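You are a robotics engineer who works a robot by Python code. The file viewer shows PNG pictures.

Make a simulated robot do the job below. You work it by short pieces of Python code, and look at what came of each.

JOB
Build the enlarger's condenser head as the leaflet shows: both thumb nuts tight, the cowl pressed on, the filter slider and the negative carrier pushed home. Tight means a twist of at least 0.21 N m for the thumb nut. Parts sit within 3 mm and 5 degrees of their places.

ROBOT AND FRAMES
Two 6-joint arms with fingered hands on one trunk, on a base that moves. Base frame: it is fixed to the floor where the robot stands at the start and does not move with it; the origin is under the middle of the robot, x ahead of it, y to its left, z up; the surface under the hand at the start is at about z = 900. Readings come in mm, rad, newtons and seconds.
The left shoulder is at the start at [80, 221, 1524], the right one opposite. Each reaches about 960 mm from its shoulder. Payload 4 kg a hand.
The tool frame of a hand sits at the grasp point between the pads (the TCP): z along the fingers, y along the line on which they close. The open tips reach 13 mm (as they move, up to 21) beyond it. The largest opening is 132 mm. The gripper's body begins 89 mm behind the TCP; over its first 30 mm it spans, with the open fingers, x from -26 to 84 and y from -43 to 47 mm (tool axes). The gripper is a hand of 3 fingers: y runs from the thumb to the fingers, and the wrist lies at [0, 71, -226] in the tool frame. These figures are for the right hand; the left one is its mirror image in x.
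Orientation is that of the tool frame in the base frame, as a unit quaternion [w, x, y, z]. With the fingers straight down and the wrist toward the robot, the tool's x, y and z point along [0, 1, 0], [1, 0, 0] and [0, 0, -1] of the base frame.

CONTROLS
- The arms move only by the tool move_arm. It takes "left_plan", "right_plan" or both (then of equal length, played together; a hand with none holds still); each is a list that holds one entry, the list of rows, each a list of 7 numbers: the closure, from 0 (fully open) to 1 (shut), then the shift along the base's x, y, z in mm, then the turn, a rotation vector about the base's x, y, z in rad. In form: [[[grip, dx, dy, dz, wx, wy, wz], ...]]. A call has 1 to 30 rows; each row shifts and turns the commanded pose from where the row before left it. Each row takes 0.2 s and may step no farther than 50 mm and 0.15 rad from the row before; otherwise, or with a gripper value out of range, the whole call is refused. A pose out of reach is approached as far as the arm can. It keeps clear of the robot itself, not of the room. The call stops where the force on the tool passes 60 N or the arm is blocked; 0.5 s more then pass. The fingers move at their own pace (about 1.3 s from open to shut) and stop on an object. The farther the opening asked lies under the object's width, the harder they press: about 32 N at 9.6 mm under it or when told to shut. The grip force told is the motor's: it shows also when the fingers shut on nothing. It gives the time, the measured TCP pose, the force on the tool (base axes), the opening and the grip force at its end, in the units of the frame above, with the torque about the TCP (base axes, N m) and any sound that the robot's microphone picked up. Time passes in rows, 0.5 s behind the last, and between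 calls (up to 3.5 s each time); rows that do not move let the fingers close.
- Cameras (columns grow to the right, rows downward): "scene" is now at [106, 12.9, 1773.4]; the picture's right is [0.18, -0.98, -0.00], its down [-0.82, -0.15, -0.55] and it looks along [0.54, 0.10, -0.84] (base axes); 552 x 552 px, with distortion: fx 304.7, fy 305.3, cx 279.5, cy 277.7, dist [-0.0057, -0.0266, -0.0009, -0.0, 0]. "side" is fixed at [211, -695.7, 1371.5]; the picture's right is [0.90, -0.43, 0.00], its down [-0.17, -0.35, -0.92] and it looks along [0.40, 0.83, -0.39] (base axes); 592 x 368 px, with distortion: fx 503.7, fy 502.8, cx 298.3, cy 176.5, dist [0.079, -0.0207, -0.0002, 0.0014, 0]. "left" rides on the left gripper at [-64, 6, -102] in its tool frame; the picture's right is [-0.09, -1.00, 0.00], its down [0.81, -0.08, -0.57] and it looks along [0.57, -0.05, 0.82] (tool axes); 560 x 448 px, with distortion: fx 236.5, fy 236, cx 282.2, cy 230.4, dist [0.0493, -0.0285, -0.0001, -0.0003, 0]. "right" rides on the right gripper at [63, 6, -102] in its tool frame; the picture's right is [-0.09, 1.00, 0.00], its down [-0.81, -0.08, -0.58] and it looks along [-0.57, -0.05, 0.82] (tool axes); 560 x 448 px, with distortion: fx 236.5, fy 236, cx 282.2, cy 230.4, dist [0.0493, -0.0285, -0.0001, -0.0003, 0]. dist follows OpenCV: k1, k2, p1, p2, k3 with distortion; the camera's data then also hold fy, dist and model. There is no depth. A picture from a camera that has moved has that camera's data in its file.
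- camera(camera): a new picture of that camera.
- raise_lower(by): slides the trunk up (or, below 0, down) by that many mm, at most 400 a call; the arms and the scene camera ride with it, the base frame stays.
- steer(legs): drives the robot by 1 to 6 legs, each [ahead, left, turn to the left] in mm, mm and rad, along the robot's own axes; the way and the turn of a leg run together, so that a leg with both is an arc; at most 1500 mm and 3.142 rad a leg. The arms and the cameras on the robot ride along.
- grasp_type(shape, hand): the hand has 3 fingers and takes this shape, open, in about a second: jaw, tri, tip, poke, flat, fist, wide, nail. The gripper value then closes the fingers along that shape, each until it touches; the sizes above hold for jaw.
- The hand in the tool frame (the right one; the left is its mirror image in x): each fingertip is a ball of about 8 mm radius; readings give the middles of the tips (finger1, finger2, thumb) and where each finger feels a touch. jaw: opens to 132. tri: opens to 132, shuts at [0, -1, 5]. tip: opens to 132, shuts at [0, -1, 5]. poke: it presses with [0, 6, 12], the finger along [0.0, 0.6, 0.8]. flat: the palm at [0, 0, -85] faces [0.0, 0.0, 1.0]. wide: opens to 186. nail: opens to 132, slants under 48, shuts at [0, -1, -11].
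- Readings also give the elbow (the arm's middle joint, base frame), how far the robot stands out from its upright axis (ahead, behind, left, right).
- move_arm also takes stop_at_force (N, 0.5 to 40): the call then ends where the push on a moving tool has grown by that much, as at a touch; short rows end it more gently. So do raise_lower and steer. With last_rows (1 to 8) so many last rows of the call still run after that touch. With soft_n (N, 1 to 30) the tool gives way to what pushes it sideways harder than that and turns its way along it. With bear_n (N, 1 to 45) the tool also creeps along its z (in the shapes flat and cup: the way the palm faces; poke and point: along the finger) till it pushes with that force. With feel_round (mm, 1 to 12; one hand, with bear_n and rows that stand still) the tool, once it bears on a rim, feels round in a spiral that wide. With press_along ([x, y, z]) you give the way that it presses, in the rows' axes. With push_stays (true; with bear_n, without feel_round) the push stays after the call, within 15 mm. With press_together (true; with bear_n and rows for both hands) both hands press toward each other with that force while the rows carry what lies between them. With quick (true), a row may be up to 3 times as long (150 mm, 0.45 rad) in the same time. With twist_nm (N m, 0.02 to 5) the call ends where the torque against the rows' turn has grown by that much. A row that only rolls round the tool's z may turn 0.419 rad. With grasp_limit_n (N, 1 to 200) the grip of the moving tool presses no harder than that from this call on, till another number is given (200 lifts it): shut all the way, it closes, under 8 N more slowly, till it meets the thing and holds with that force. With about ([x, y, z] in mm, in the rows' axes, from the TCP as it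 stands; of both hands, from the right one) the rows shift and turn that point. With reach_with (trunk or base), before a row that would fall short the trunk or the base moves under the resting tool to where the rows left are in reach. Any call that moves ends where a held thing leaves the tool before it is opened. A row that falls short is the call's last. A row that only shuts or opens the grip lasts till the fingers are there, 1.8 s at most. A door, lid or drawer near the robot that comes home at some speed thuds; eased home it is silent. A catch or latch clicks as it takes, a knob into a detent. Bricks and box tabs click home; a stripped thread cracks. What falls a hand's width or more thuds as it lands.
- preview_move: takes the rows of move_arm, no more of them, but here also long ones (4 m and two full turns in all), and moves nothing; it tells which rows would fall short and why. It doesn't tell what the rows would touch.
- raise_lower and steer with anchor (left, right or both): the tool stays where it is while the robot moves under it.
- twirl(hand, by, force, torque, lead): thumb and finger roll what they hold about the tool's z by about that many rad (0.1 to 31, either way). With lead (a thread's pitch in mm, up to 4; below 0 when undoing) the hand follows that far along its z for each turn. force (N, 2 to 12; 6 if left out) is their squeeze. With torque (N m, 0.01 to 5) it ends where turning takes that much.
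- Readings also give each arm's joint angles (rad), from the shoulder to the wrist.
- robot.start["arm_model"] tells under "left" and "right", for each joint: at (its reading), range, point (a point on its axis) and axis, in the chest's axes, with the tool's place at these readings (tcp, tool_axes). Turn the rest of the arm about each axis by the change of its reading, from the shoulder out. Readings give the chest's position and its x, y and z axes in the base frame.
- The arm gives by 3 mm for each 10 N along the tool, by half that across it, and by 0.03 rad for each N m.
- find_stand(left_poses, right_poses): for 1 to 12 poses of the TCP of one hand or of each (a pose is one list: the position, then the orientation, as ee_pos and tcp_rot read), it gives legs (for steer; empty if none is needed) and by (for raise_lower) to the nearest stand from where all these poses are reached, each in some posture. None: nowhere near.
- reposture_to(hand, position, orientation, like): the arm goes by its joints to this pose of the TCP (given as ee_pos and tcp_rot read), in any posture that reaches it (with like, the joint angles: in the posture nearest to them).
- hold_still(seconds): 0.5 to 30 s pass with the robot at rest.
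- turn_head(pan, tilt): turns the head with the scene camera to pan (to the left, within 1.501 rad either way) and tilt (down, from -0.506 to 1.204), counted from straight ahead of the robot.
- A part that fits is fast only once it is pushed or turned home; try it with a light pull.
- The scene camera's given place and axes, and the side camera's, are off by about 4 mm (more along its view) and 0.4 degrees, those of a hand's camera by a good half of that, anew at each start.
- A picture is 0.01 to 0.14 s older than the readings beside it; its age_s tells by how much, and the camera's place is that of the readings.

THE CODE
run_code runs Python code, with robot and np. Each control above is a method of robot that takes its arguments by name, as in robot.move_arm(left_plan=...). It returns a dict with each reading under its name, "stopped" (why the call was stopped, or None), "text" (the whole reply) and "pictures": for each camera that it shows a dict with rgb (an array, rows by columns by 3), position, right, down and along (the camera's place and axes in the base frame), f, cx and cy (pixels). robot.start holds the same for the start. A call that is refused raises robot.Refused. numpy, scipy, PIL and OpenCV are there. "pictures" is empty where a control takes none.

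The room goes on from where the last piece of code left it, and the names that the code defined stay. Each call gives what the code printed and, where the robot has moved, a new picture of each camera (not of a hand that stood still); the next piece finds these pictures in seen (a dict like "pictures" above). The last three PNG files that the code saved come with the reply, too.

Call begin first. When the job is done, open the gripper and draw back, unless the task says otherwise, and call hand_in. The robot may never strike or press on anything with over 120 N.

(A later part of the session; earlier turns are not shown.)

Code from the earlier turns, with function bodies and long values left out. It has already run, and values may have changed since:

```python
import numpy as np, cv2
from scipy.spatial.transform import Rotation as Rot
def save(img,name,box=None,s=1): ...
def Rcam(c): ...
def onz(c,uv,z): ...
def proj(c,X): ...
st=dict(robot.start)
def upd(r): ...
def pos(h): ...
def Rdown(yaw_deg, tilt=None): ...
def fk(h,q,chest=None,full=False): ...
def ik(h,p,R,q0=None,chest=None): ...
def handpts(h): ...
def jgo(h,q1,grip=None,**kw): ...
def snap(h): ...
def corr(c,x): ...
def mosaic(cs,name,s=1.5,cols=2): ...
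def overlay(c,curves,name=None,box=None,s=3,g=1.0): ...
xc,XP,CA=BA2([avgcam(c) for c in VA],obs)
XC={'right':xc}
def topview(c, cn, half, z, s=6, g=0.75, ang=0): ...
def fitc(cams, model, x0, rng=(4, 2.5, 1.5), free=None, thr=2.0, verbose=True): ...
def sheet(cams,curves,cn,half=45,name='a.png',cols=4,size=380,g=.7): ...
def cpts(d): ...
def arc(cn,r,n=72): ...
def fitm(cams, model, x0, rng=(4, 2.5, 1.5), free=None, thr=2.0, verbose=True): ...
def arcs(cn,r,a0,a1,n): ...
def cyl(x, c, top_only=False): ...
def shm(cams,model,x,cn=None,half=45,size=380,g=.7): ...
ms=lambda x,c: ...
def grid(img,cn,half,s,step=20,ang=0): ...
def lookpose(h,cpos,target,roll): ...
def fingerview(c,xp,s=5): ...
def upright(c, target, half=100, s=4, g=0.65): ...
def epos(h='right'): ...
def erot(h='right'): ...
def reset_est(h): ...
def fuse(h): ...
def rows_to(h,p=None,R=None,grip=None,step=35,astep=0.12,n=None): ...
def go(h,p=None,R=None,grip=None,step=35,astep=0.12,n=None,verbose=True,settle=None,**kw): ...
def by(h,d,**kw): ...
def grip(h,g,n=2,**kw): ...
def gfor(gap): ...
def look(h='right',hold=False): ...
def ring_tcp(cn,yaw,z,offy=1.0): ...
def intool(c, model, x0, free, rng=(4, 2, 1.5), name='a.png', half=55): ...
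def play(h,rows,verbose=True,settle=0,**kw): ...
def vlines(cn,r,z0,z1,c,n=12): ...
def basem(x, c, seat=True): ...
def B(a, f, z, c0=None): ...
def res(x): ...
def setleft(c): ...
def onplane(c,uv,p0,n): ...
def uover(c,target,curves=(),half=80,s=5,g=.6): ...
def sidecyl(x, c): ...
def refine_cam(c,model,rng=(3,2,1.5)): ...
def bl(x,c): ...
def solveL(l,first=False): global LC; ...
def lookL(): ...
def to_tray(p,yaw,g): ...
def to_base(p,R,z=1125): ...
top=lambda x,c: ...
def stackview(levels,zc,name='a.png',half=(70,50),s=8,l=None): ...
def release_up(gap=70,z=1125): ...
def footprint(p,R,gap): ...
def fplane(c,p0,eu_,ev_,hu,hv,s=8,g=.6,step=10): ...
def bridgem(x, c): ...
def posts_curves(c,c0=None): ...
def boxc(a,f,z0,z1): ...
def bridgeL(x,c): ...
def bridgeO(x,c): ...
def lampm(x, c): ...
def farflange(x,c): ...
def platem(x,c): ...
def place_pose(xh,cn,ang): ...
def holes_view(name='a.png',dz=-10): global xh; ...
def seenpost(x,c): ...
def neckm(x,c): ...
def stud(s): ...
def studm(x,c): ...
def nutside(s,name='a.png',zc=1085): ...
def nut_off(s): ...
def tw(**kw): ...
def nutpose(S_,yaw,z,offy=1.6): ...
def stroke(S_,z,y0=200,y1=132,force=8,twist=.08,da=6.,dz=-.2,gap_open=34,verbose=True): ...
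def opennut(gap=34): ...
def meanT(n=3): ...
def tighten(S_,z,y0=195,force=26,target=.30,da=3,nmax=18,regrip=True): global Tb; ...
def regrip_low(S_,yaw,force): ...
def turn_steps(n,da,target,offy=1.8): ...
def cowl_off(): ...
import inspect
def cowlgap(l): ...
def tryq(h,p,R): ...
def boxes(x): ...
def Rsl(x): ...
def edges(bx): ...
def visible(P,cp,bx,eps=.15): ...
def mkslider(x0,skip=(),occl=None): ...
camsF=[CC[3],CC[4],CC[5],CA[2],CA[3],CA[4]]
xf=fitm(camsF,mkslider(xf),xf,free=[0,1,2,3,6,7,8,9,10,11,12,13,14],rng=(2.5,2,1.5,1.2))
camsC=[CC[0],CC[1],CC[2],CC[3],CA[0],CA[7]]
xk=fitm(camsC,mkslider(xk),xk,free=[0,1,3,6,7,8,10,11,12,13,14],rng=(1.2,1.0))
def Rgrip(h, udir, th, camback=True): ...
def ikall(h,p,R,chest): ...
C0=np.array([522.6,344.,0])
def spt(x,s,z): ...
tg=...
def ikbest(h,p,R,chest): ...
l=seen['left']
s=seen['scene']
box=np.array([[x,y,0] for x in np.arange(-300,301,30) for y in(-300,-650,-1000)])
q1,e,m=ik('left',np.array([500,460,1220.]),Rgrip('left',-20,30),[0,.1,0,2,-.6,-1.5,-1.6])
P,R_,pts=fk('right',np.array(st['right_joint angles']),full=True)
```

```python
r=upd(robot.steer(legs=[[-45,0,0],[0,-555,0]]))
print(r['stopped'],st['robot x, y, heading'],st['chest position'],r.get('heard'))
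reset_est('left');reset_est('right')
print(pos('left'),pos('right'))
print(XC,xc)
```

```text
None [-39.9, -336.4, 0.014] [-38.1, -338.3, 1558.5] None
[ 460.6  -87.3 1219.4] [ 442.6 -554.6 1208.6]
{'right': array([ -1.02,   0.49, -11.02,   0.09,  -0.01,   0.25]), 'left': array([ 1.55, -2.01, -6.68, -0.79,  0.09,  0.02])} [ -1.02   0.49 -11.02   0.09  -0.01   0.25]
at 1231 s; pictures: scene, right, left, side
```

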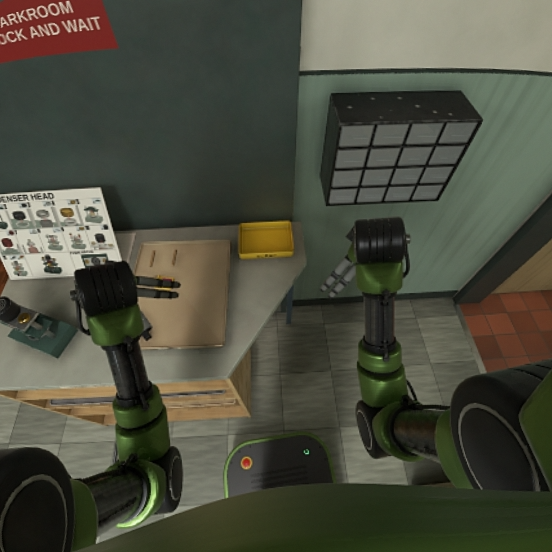

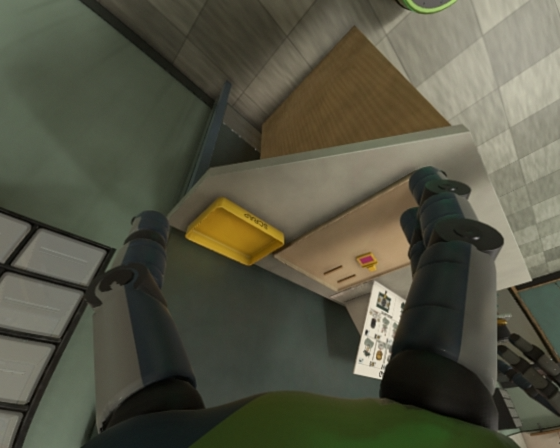

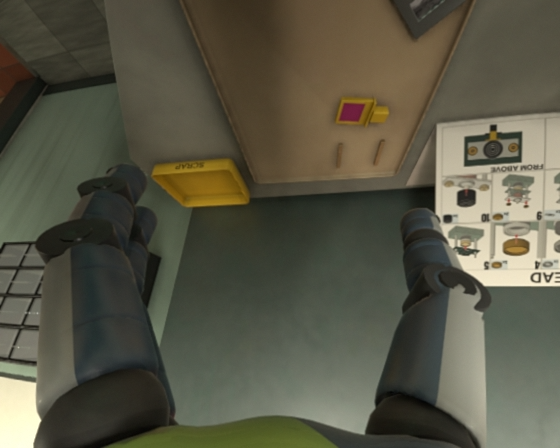

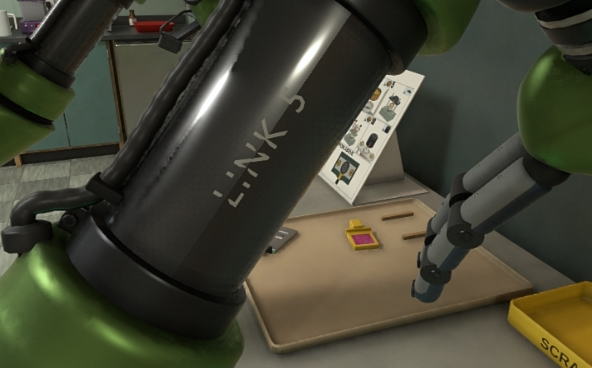

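```python
h='left'
plans=[([480,-30,1060],Rgrip(h,0,24)),([590,-10,1000],Rgrip(h,-10,20)),([590,20,1000],Rgrip(h,-45,10)),([490,50,990],Rgrip(h,-10,15)),([480,22,1000],Rgrip(h,34.2,24)),([472,17,965],Rgrip(h,34.2,24))]
q=np.array(st['left_joint angles'])
for p,R in plans:
    q,e,m=ik(h,np.array(p,float),R,q);print(q,round(e,4),round(m,2),(np.array(p)+handpts(h)@R.T)[:,2].min())
    assert e<1e-3 and m>.05
CL=[]
for p,R in plans:
    go(h,p,R,step=25,astep=.1)
    upd(robot.hold_still(seconds=.5))
    c=snap(h);c['ep']=epos(h);c['eR']=erot(h);CL.append(c)
mosaic(CL,'c1.png',1,3)
```

```text
[ 0.03 -0.05  0.    1.97 -0.68 -1.5  -1.56] 0.0 0.51 1039.9891761891301
[ 0.09  0.24  0.    1.46 -0.61 -1.23 -1.66] 0.0 0.77 980.9435930632699
[ 0.22  0.3   0.    1.41 -0.26 -1.04 -2.47] 0.0 0.53 983.7245356575027
[ 0.26  0.05  0.    1.69 -0.55 -1.24 -1.87] 0.0 0.76 972.2665833561917
[ 0.05  0.08  0.    1.65 -0.8  -1.74 -1.03] 0.0 0.27 979.9891761891301
[ 0.04  0.05  0.    1.58 -0.79 -1.68 -0.95] 0.0 0.33 944.9891761891301
left pos [ 481.1  -27.2 1058.3] z [ 0.41  0.   -0.91] y [ 0. -1. -0.] F [0.21, 0.61, -0.64] T [0.0, -0.03, 0.0] gap 131.8 gf 0.0 stop: None
left pos [589.3  -9.5 998.2] z [ 0.34 -0.06 -0.94] y [-0.17 -0.98  0.  ] F [0.81, -0.03, -0.58] T [0.0, 0.02, 0.03] gap 131.8 gf 0.0 stop: None
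left pos [ 590.    21.  1001.6] z [ 0.12 -0.13 -0.98] y [-0.7  -0.71  0.  ] F [0.23, 0.03, 0.04] T [0.01, 0.0, -0.05] gap 131.8 gf 0.0 stop: None
left pos [488.5  51.  990.1] z [ 0.26 -0.04 -0.97] y [-0.17 -0.98 -0.  ] F [-0.37, -0.38, 0.45] T [-0.01, -0.02, -0.01] gap 131.8 gf 0.0 stop: None
left pos [480.6  23.1 999.2] z [ 0.34  0.23 -0.91] y [ 0.56 -0.83 -0.  ] F [-0.27, -0.21, 0.34] T [0.01, 0.02, 0.0] gap 131.8 gf 0.0 stop: None
left pos [472.1  17.8 964.7] z [ 0.34  0.23 -0.91] y [ 0.56 -0.83  0.  ] F [0.23, 0.39, -0.37] T [-0.05, 0.0, -0.02] gap 131.8 gf 0.0 stop: None
at 1245 s; pictures: scene, left, side, c1.png
```

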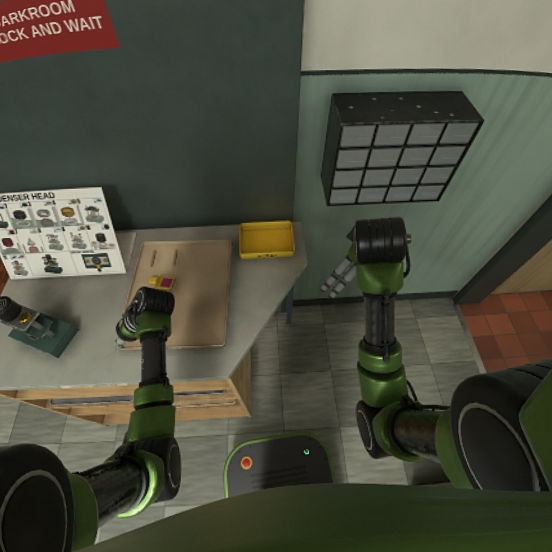

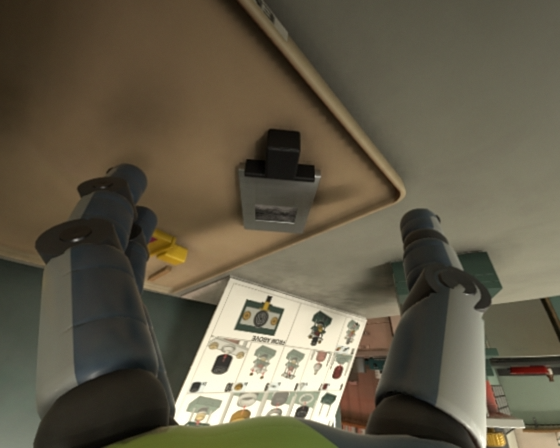

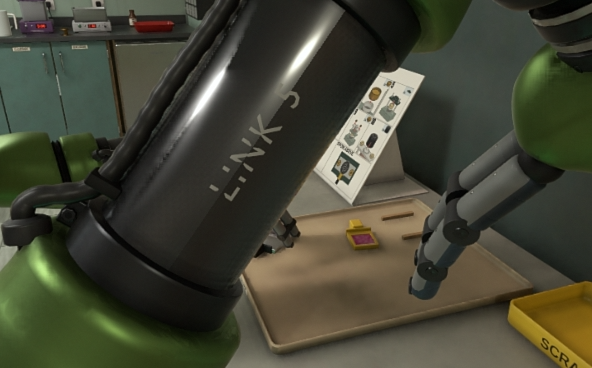

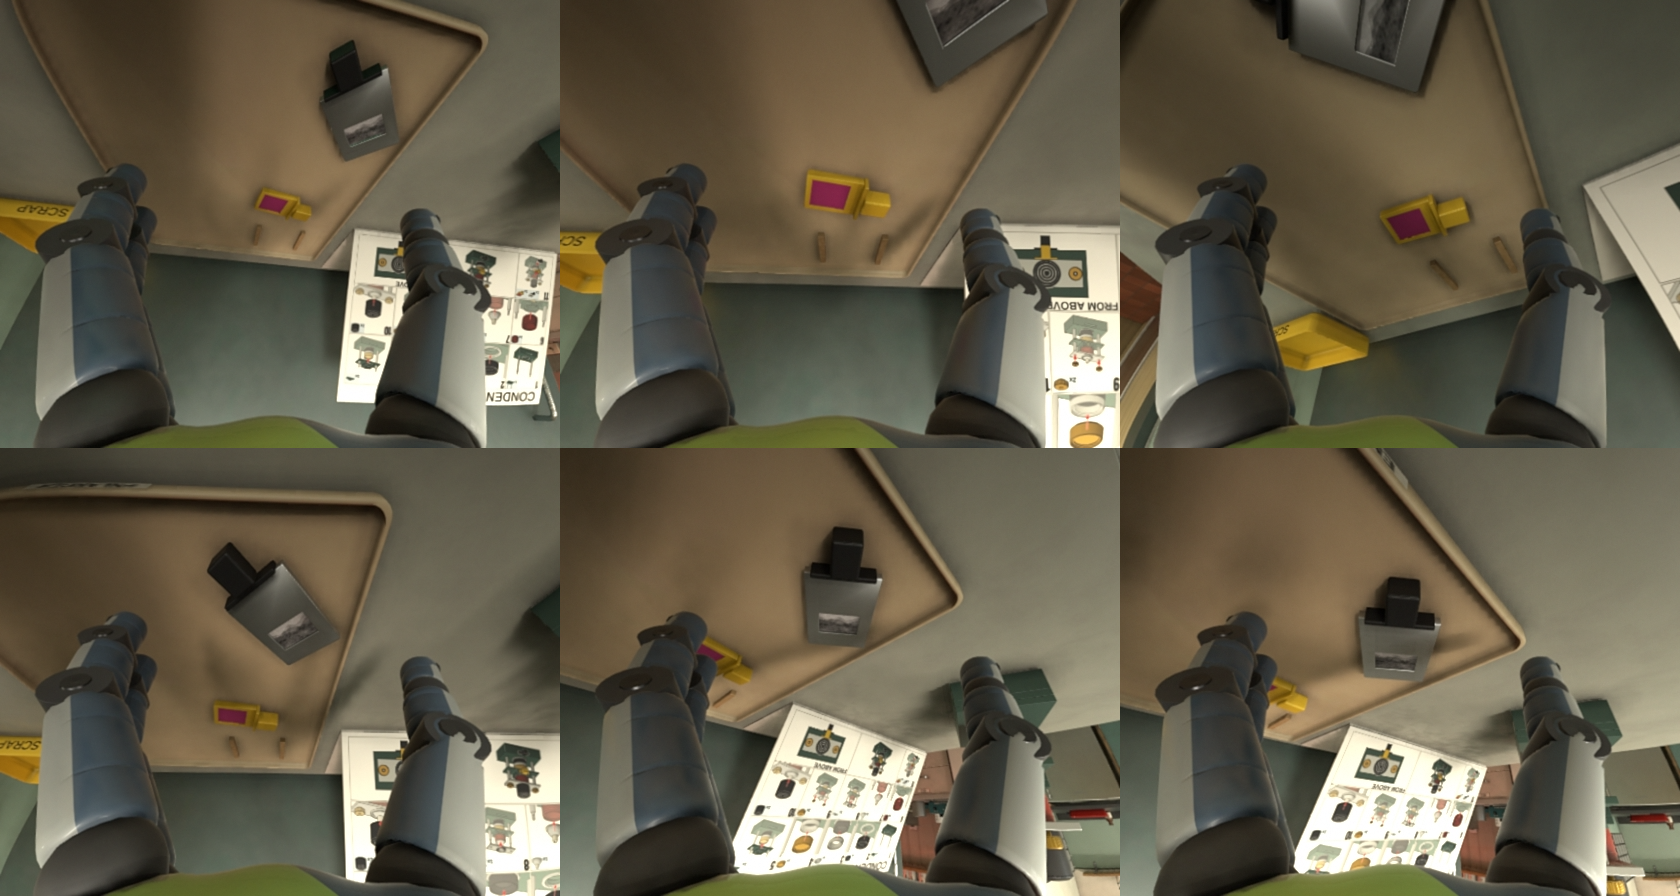

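```python
def orth(R):
    U,_,Vt=np.linalg.svd(R);return U@Vt
TpL=np.mean([c['tR'].T@(c['position']-c['tp']) for c in CL],0);TRL=orth(np.mean([c['tR'].T@Rcam(c) for c in CL],0))
print(TpL,TRL,np.std([c['tR'].T@(c['position']-c['tp']) for c in CL],0))
TpL=np.array([-63.5,6,-102.])*.5+TpL*.5
def camfrom(c,p,R):
    d=dict(c);d['position']=p+R@TpL;d['right'],d['down'],d['along']=(R@TRL).T;return d
def fusedL(c):
    a=camfrom(c,c['tp'],c['tR']);e=camfrom(c,c['ep'],c['eR']);d=dict(c)
    we=.5 if np.linalg.norm(c['ep']-c['tp'])<2.5 else 0
    d['position']=we*e['position']+(1-we)*(a['position']+c['position'])/2
    d['right'],d['down'],d['along']=orth(we*Rcam(e)+(1-we)*(Rcam(a)+Rcam(c))/2).T
    return d
FL=[fusedL(c) for c in CL]
mk,mf=mkslider(xk),mkslider(xf)
def both(x,c):
    i=c['i'];d=np.r_[x[:3],np.zeros(12)]
    return (mk(xk+d,c) if i in(0,3,4,5) else [])+(mf(xf+d,c) if i in(0,1,2,3) else [])
for i,c in enumerate(FL): c['i']=i
def mcal(x,c): return refine_cam(c,both)(x,c)
x=fitm(FL,mcal,np.r_[XC['left'],0,0,0],free=[0,1,2,3,4,5],rng=(4,3,2,1.5,1.2))
x2=fitm(FL,mcal,x,free=[0,1,2,3,4,5,6,7],rng=(1.5,1.2))
xcl=x[:6]
ims=[]
for c in FL:
    cc=corr(c,xcl);ims.append(uover(cc,[505,38,915] if c['i'] in(0,3,4,5) else [668,-10,915],[(np.vstack(both(np.zeros(3),c)),'red')],half=(62,50),s=4.6,g=.5))
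save(np.vstack([np.hstack(ims[:3]),np.hstack(ims[3:])]),'c1.png')
```

```text
[ -63.34    5.66 -102.32] [[-0.09  0.81  0.57]
 [-1.   -0.08 -0.05]
 [-0.   -0.57  0.82]] [0.52 0.43 1.14]
fit [ 1.71 -1.73 -3.84 -1.16 -0.01 -0.37  0.    0.    0.  ] rms 0.34
fit [ 1.48 -1.2  -3.22 -1.1   0.29 -0.34  0.58  0.59  0.  ] rms 0.31
at 1245 s; pictures: c1.png
```

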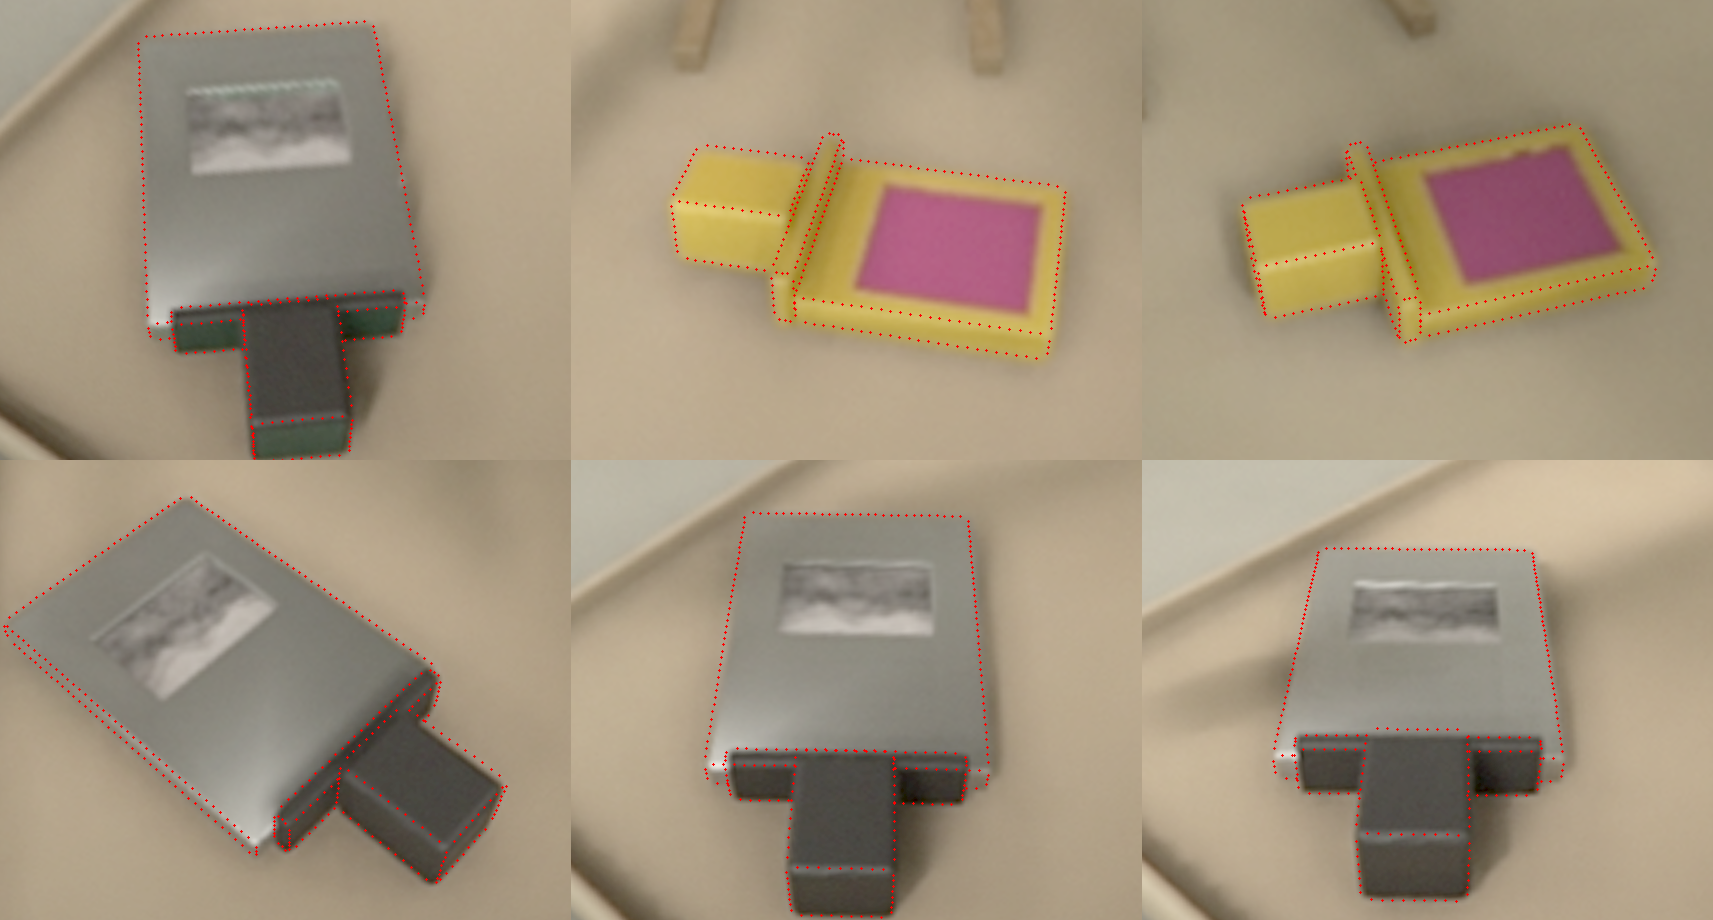

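```python
def lookl(hold=True):
    if hold: upd(robot.hold_still(seconds=.5))
    c=snap('left');c['ep']=epos('left');c['eR']=erot('left')
    return corr(fusedL(c),xcl)
CLc=[corr(c,xcl) for c in FL]
x0=xk.copy();x0[14]=16.3;x0[11]=13
cams=camsC[:4]+[CLc[i] for i in(0,3,4,5)]
xk=fitm(cams,mkslider(x0),x0,free=[0,1,3,6,7,8,9,10,11,12,13,14],rng=(1.5,1.2,1.0))
cams=camsF+[CLc[i] for i in(1,2,3)]
xf=fitm(cams,mkslider(xf),xf,free=[0,1,2,3,6,7,8,9,10,11,12,13,14],rng=(1.2,1.0))
m=mkslider(xk)
ims=[uover(c,spt(xk,5,8),[(np.vstack(m(xk,c)),'red')],half=(36,30),s=10,g=.45) for c in (CLc[3],CLc[5])]
save(np.hstack(ims),'c1.png')
```

```text
fit [487.11  27.53 908.2   34.07   0.     0.    81.58  57.86   6.29   3.71  47.44  12.1   25.92  19.04  16.32] rms 0.25
fit [670.25  -2.27 908.57 253.85   0.     0.    51.77  46.34   6.96   4.53  46.85  13.38  25.47  19.76  16.35] rms 0.27
at 1245 s; pictures: c1.png
```

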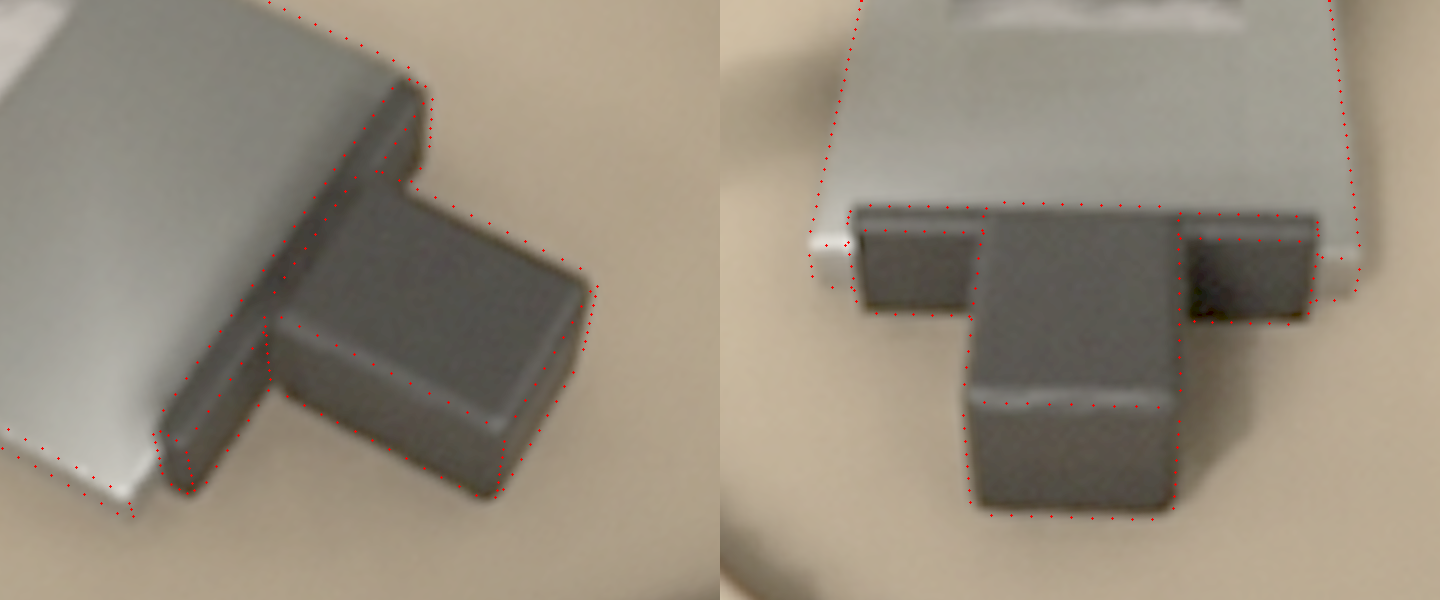

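```python
h='left';TH=22
def balls(x,h='left'):
    # finger ball centres in slider coordinates (s back from flange, lateral, height)
    T=np.array(st[h+'_fingertips'])@erot(h).T+epos(h)
    Q=(T-np.array(x[:3]))@Rsl(x);return np.c_[-Q[:,0]-x[9],Q[:,1],Q[:,2]]
pg=spt(xk,18.7,17.9);Rg=Rgrip(h,xk[3],TH)
go(h,pg+[0,0,35],Rg,grip=gfor(32),step=10,grasp_limit_n=14);grip(h,gfor(32),n=4)
go(h,pg+[0,0,12],Rg,step=5)
c=lookl()
x=fitm([c],mkslider(xk),xk,free=[0,1,3],rng=(2,1.5,1.2))
print(balls(x))
save(uover(c,spt(xk,0,8),[(np.vstack(mkslider(x)(x,c)),'red')],half=(55,45),s=8,g=.5),'c1.png')
```

```text
left pos [465.8  17.8 960.5] z [ 0.31  0.21 -0.93] y [ 0.56 -0.83  0.  ] F [0.3, -0.2, -0.2] T [-0.06, 0.02, -0.04] gap 90.2 gf 0.0 stop: None
left pos [466.   17.8 960.7] z [ 0.31  0.21 -0.93] y [ 0.56 -0.83  0.  ] F [0.16, 0.12, 0.11] T [0.02, 0.03, -0.01] gap 30.7 gf 0.0 stop: None
left pos [468.1  12.9 938.1] z [ 0.31  0.21 -0.93] y [ 0.56 -0.83  0.  ] F [0.1, 0.28, 0.06] T [0.01, -0.01, -0.01] gap 30.9 gf 0.1 stop: None
fit [485.6   28.   908.2   34.04   0.     0.    81.58  57.86   6.29   3.71  47.44  12.1   25.92  19.04  16.32] rms 0.28
[[ 27.47 -25.79  19.86]
 [  4.64 -25.87  29.83]
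 [ 16.82  23.82  26.5 ]]
at 1250 s; pictures: scene, left, side, c1.png
```

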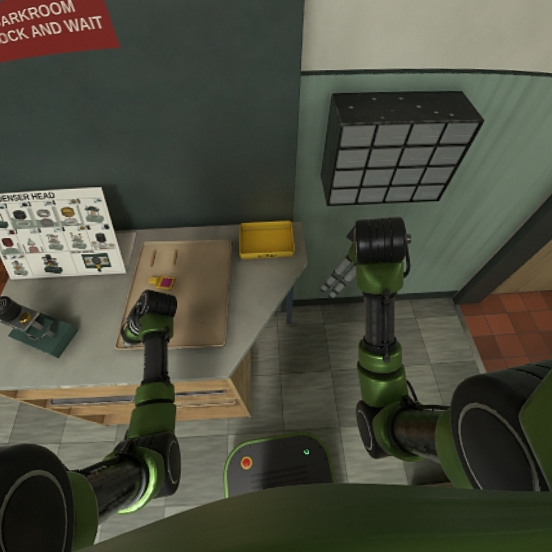

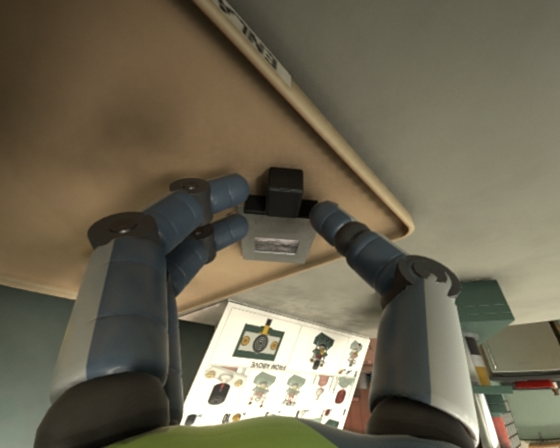

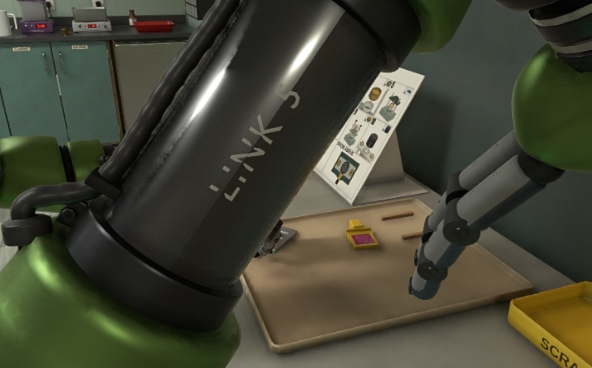

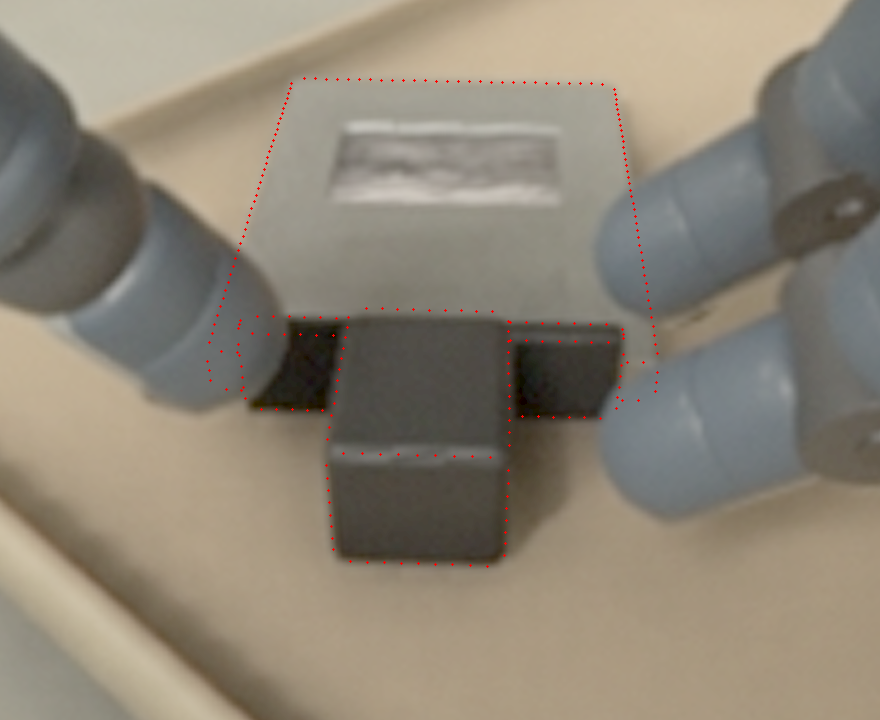

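```python
Rs=Rsl(xk)
by(h,Rs@np.array([-0.9,1.0,0]))
r=by(h,[0,0,-13],step=1.5,stop_at_force=2)
c=lookl()
x=fitm([c],mkslider(xk),x,free=[0,1,3],rng=(2,1.5,1.2))
print(balls(x),st.get('left_touch'),st['left_ft_force'])
save(uover(c,spt(xk,0,8),[(np.vstack(mkslider(x)(x,c)),'red')],half=(55,45),s=8,g=.5),'c1.png')
```

```text
left pos [468.1  13.2 938.1] z [ 0.31  0.21 -0.93] y [ 0.56 -0.83  0.  ] F [0.22, 0.05, 0.09] T [0.0, 0.0, -0.03] gap 30.9 gf 0.0 stop: None
left pos [466.8  14.4 925.3] z [ 0.31  0.21 -0.93] y [ 0.56 -0.83  0.  ] F [-0.7, 0.2, 0.5] T [0.01, 0.02, -0.04] gap 30.9 gf 0.1 stop: None
fit [485.64  27.92 908.2   34.15   0.     0.    81.58  57.86   6.29   3.71  47.44  12.1   25.92  19.04  16.32] rms 0.31
[[ 27.68 -25.2    8.03]
 [  5.7  -25.11  16.89]
 [ 17.8   24.6   13.52]] [[-16.6, 24.0, 14.9], None, None] [0.0, 0.5, 1.3]
at 1253 s; pictures: scene, left, side, c1.png
```

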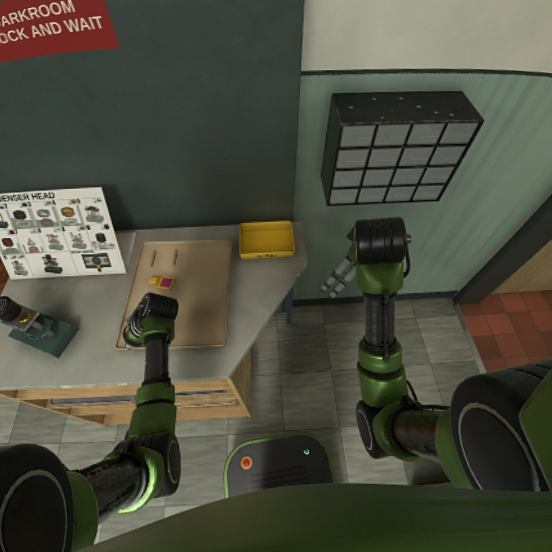

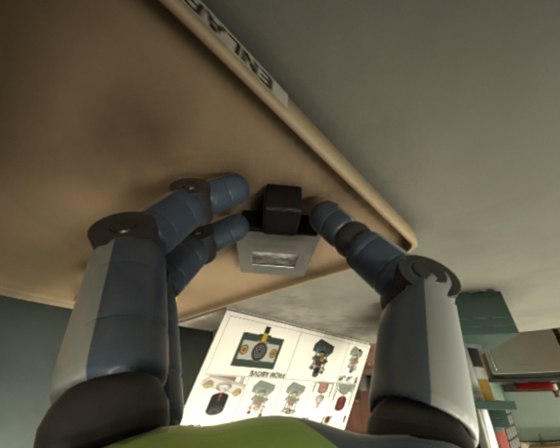

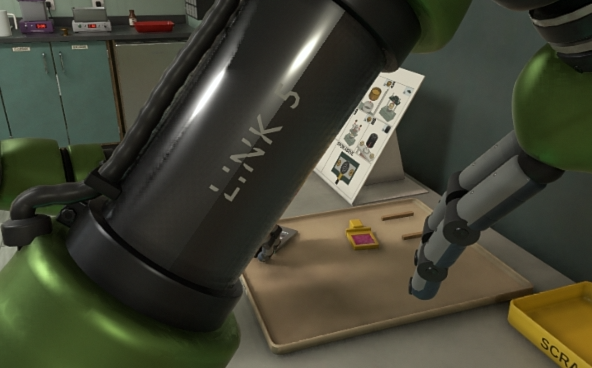

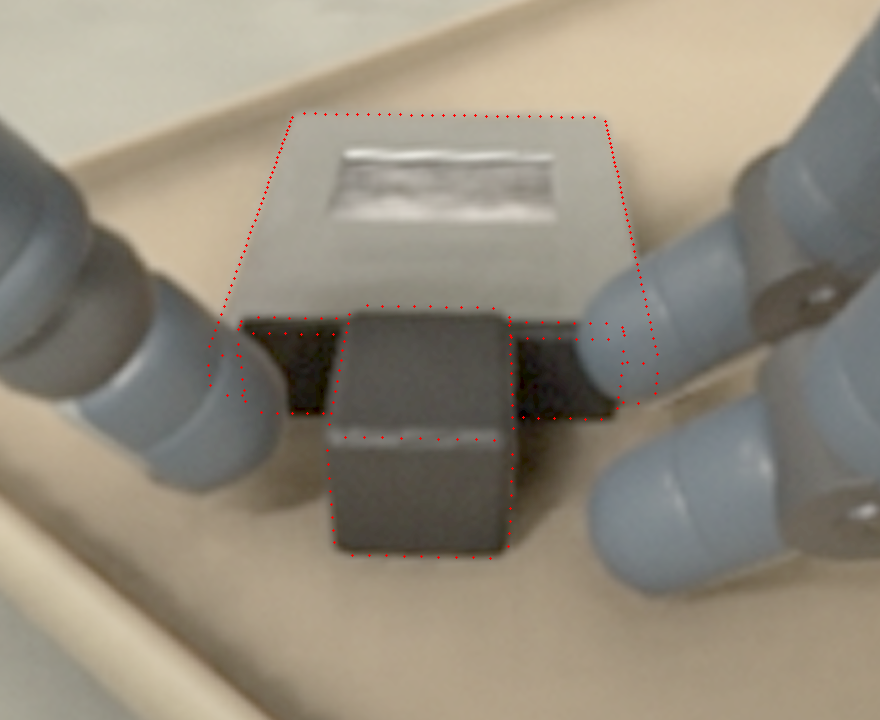

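```python
by(h,[0,0,0.8])
grip(h,gfor(22),n=3)
r=grip(h,1.0,n=6,grasp_limit_n=16)
print(st['left_fingertips'],r.get('left_touch'))
c=lookl()
x=fitm([c],mkslider(xk),x,free=[0,1,3,4,5],rng=(2,1.5,1.2))
print(balls(x))
save(uover(c,spt(xk,0,8),[(np.vstack(mkslider(x)(x,c)),'red')],half=(55,45),s=8,g=.5),'c1.png')
```

```text
left pos [466.6  14.6 925.4] z [ 0.31  0.21 -0.93] y [ 0.56 -0.83  0.  ] F [-0.06, -0.1, 0.22] T [0.01, 0.0, -0.01] gap 31.5 gf 0.1 stop: None
left pos [466.6  14.5 925.4] z [ 0.31  0.21 -0.93] y [ 0.56 -0.83  0.  ] F [-0.04, -0.33, 0.0] T [-0.04, -0.03, 0.0] gap 21.3 gf 4.1 stop: None
left pos [468.   14.1 925.9] z [ 0.31  0.2  -0.93] y [ 0.56 -0.83  0.01] F [-0.48, -0.29, 0.6] T [-0.07, -0.02, 0.0] gap 16.4 gf 15.7 stop: None
[[-11.9, 14.8, 3.4], [12.3, 15.8, 5.0], [-0.1, -14.6, 3.1]] [[-7.0, 11.7, 12.6], [10.0, 10.8, 6.2], [0.5, -8.5, 3.0]]
fit [485.88  28.74 908.2   34.85  -0.44  -0.3   81.58  57.86   6.29   3.71  47.44  12.1   25.92  19.04  16.32] rms 0.26
[[ 29.7  -15.81  10.2 ]
 [  6.61 -17.13  17.57]
 [ 18.45  13.43  14.86]]
at 1258 s; pictures: scene, left, side, c1.png
```

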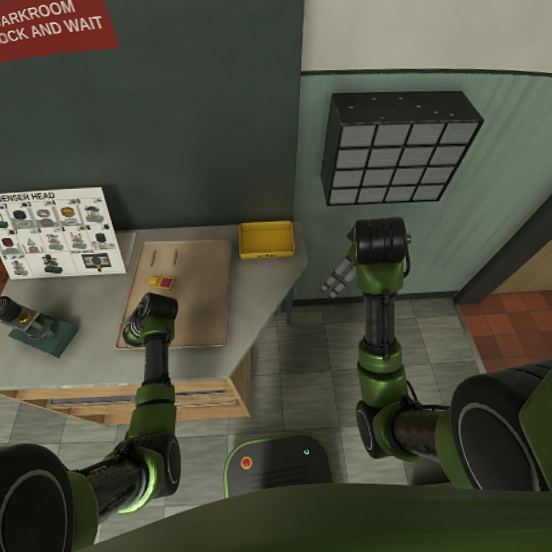

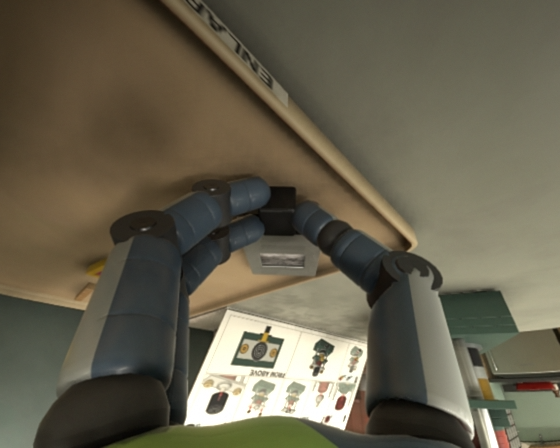

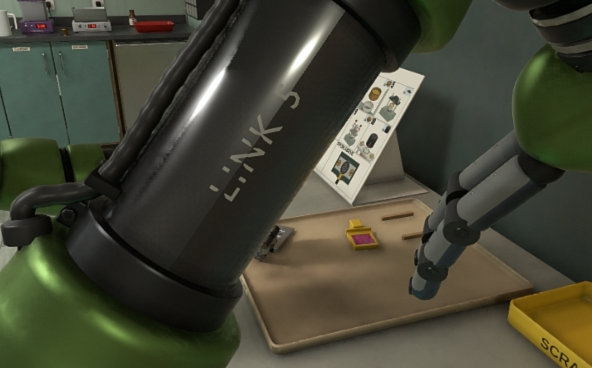

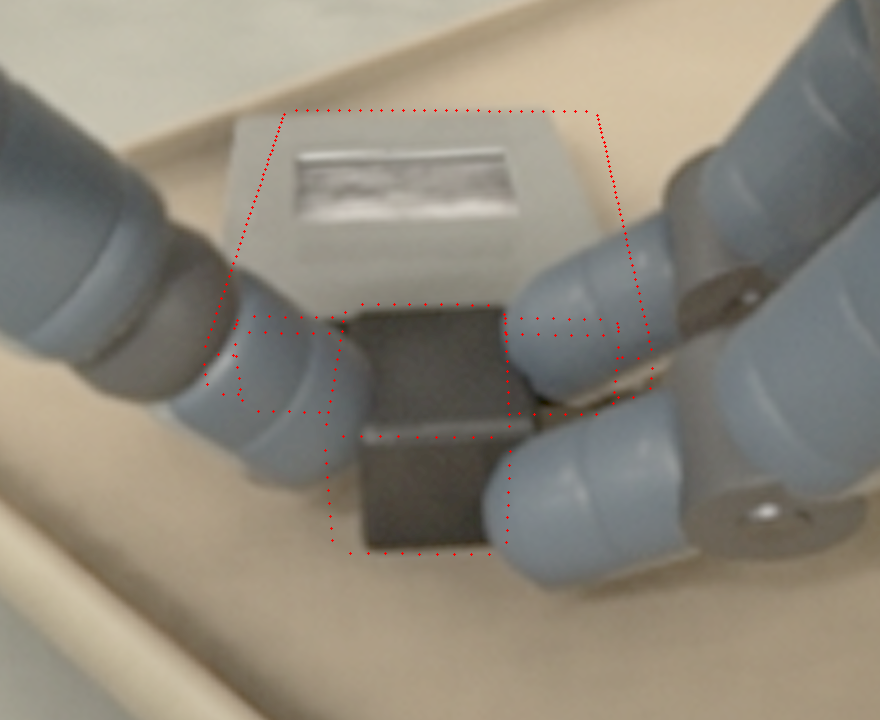

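```python
def fingocc(P,c,h='left',r=10.5):
    # points hidden behind the fingers (rough capsules in the tool frame)
    p,R=c['ep'],c['eR'];tips=np.array(c.get('tips',st[h+'_fingertips']));cp=c['position'];occ=np.zeros(len(P),bool)
    for t in tips:
        sg=np.sign(t[1])
        for k,rr in zip(np.linspace(0,1,10),np.linspace(r-1.5,r+4,10)):
            s=p+R@(t+k*np.array([0,sg*38,-33]))
            d=P-cp;L=np.linalg.norm(d,axis=1);d=d/L[:,None];tt=d@(s-cp)
            dist=np.linalg.norm(cp+d*tt[:,None]-s,axis=1)
            occ|=(dist<rr)&(tt<L+4)
    return occ
def inhand(c,x):
    R=c['eR'];return R.T@(np.array(x[:3])-c['ep']),R.T@Rsl(x)
def fromhand(ihs,x,p=None,R=None):
    p=epos('left') if p is None else p;R=erot('left') if R is None else R
    y=np.array(x,float).copy();y[:3]=p+R@ihs[0];y[3:6]=Rot.from_matrix(R@ihs[1]).as_euler('ZYX',degrees=True);return y
def fitheld(c,x0,free=(0,1,2,3,4,5),rng=(3,2,1.5,1.2)):
    x=x0.copy()
    for k in range(2): x=fitm([c],mkslider(x,occl=fingocc),x,free=list(free),rng=rng if k==0 else rng[-2:],verbose=k==1)
    return x
def showheld(c,x,extra=(),half=(55,45),s=8,g=.5,tg=None):
    return uover(c,spt(x,-15,8) if tg is None else tg,[(np.vstack(mkslider(x,occl=fingocc)(x,c)),'red')]+list(extra),half=half,s=s,g=g)
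x0=x.copy();x0[3]=41.5;x0[:2]+=Rs[:2,1]*0
x=fitheld(c,x0,free=(0,1,3),rng=(5,3,2,1.5,1.2));im0=showheld(c,x);print(balls(x));ihs=inhand(c,x)
r=by(h,[0,0,12],step=2)
print(st['left_fingertips'],r.get('left_touch'))
c=lookl();x1=fromhand(ihs,x);print(x1[:6]);x1=fitheld(c,x1,rng=(4,3,2,1.5,1.2));print(balls(x1))
save(np.hstack([im0,showheld(c,x1)]),'c1.png')
```

```text
fit [485.87  28.84 908.2   41.04  -0.44  -0.3   81.58  57.86   6.29   3.71  47.44  12.1   25.92  19.04  16.32] rms 0.23
[[ 31.25 -12.19  10.23]
 [  8.43 -15.98  17.59]
 [ 16.92  15.68  14.86]]
left pos [466.3  13.8 937.8] z [ 0.31  0.2  -0.93] y [ 0.56 -0.83  0.01] F [0.0, -0.19, -0.73] T [-0.05, 0.03, -0.01] gap 13.8 gf 15.7 stop: None
[[-11.5, 13.2, 3.5], [12.1, 13.2, 5.1], [0.0, -12.0, 1.6]] [[-7.3, 11.8, 12.1], [12.0, 11.1, 12.3], [-0.5, -5.7, 3.2]]
[485.7   28.71 920.2   41.05  -0.42  -0.33]
fit [489.05  34.48 915.3   42.41  -1.72  -0.44  81.58  57.86   6.29   3.71  47.44  12.1   25.92  19.04  16.32] rms 0.3
[[ 37.79 -12.67  15.41]
 [ 14.39 -15.16  22.75]
 [ 22.52  12.09  20.81]]
at 1260 s; pictures: scene, left, side, c1.png
```

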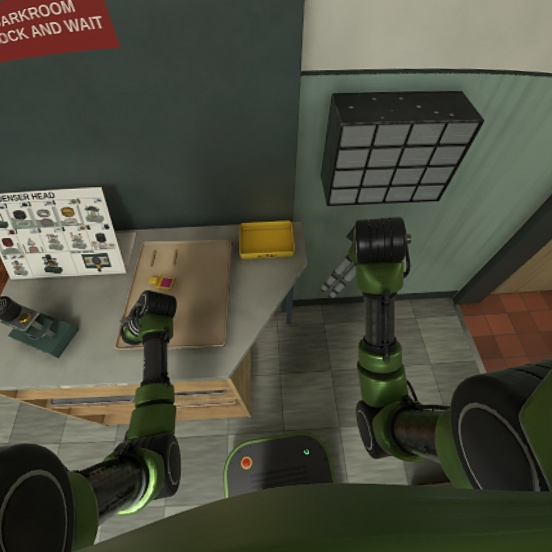

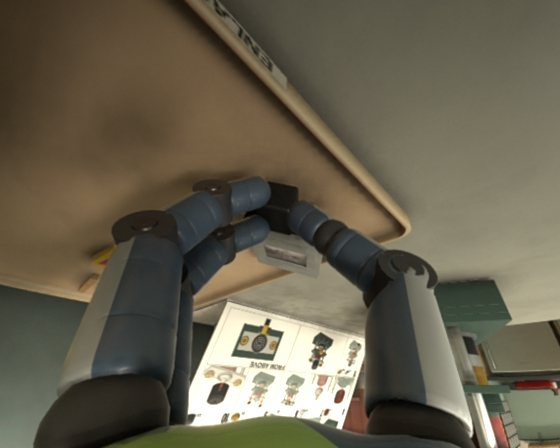

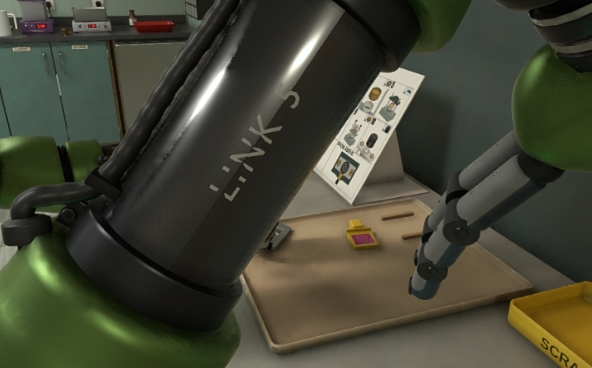

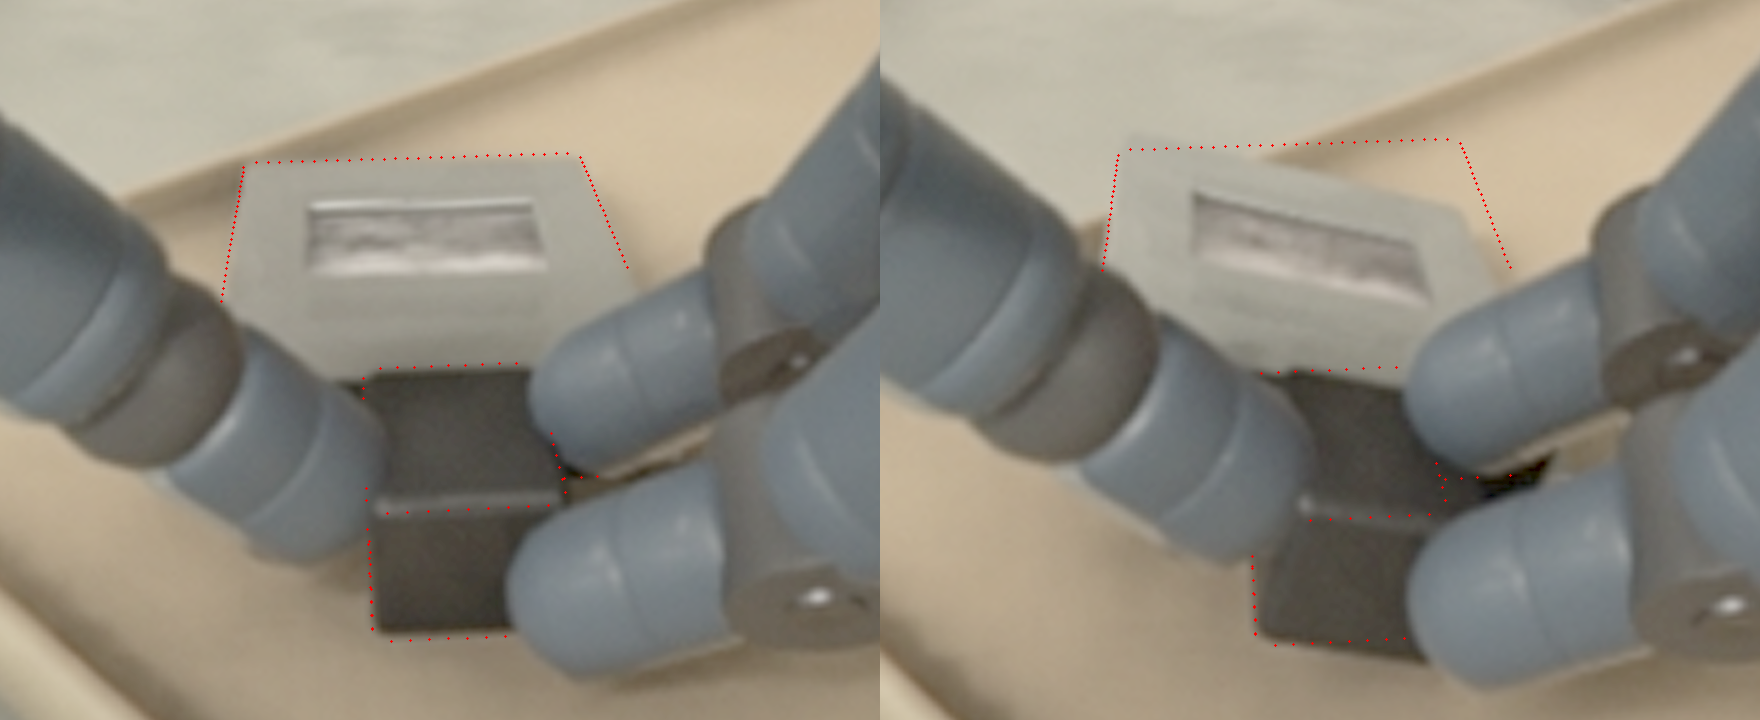

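```python
r=by(h,[0,0,-11],step=2,stop_at_force=2.5)
grip(h,gfor(24),n=3);grip(h,gfor(40),n=3)
r=by(h,[0,0,25],step=4,stop_at_force=3)
c=lookl()
x0=xk.copy();x0[:4]=[486,29,908.2,42]
x=fitheld(c,x0,free=(0,1,3),rng=(6,4,3,2,1.5,1.2))
save(showheld(c,x),'c1.png')
```

```text
left pos [466.5  16.1 934.6] z [ 0.31  0.21 -0.93] y [ 0.56 -0.83  0.  ] F [-0.3, -0.7, -0.8] T [-0.04, -0.02, 0.0] gap 13.0 gf 16.1 stop: stopped in row 5 (left hand): the force on the tool changed by as much as was asked; the commanded pose now lies on the row's line, as far along as the tool got
left pos [469.5  14.1 935.7] z [ 0.31  0.21 -0.93] y [ 0.56 -0.83  0.  ] F [-0.02, -0.03, -0.07] T [0.01, 0.0, -0.02] gap 22.9 gf 0.0 stop: None
left pos [469.4  14.1 935.6] z [ 0.31  0.21 -0.93] y [ 0.56 -0.83  0.  ] F [-0.07, -0.2, -0.07] T [-0.04, -0.04, 0.01] gap 38.1 gf 0.0 stop: None
left pos [467.2  15.4 960. ] z [ 0.31  0.21 -0.93] y [ 0.56 -0.83  0.  ] F [0.2, 0.1, 0.3] T [0.0, 0.05, -0.01] gap 38.1 gf 0.0 stop: None
fit [487.86  31.5  908.2   41.83   0.     0.    81.58  57.86   6.29   3.71  47.44  12.1   25.92  19.04  16.32] rms 0.31
at 1267 s; pictures: scene, left, side, c1.png
```

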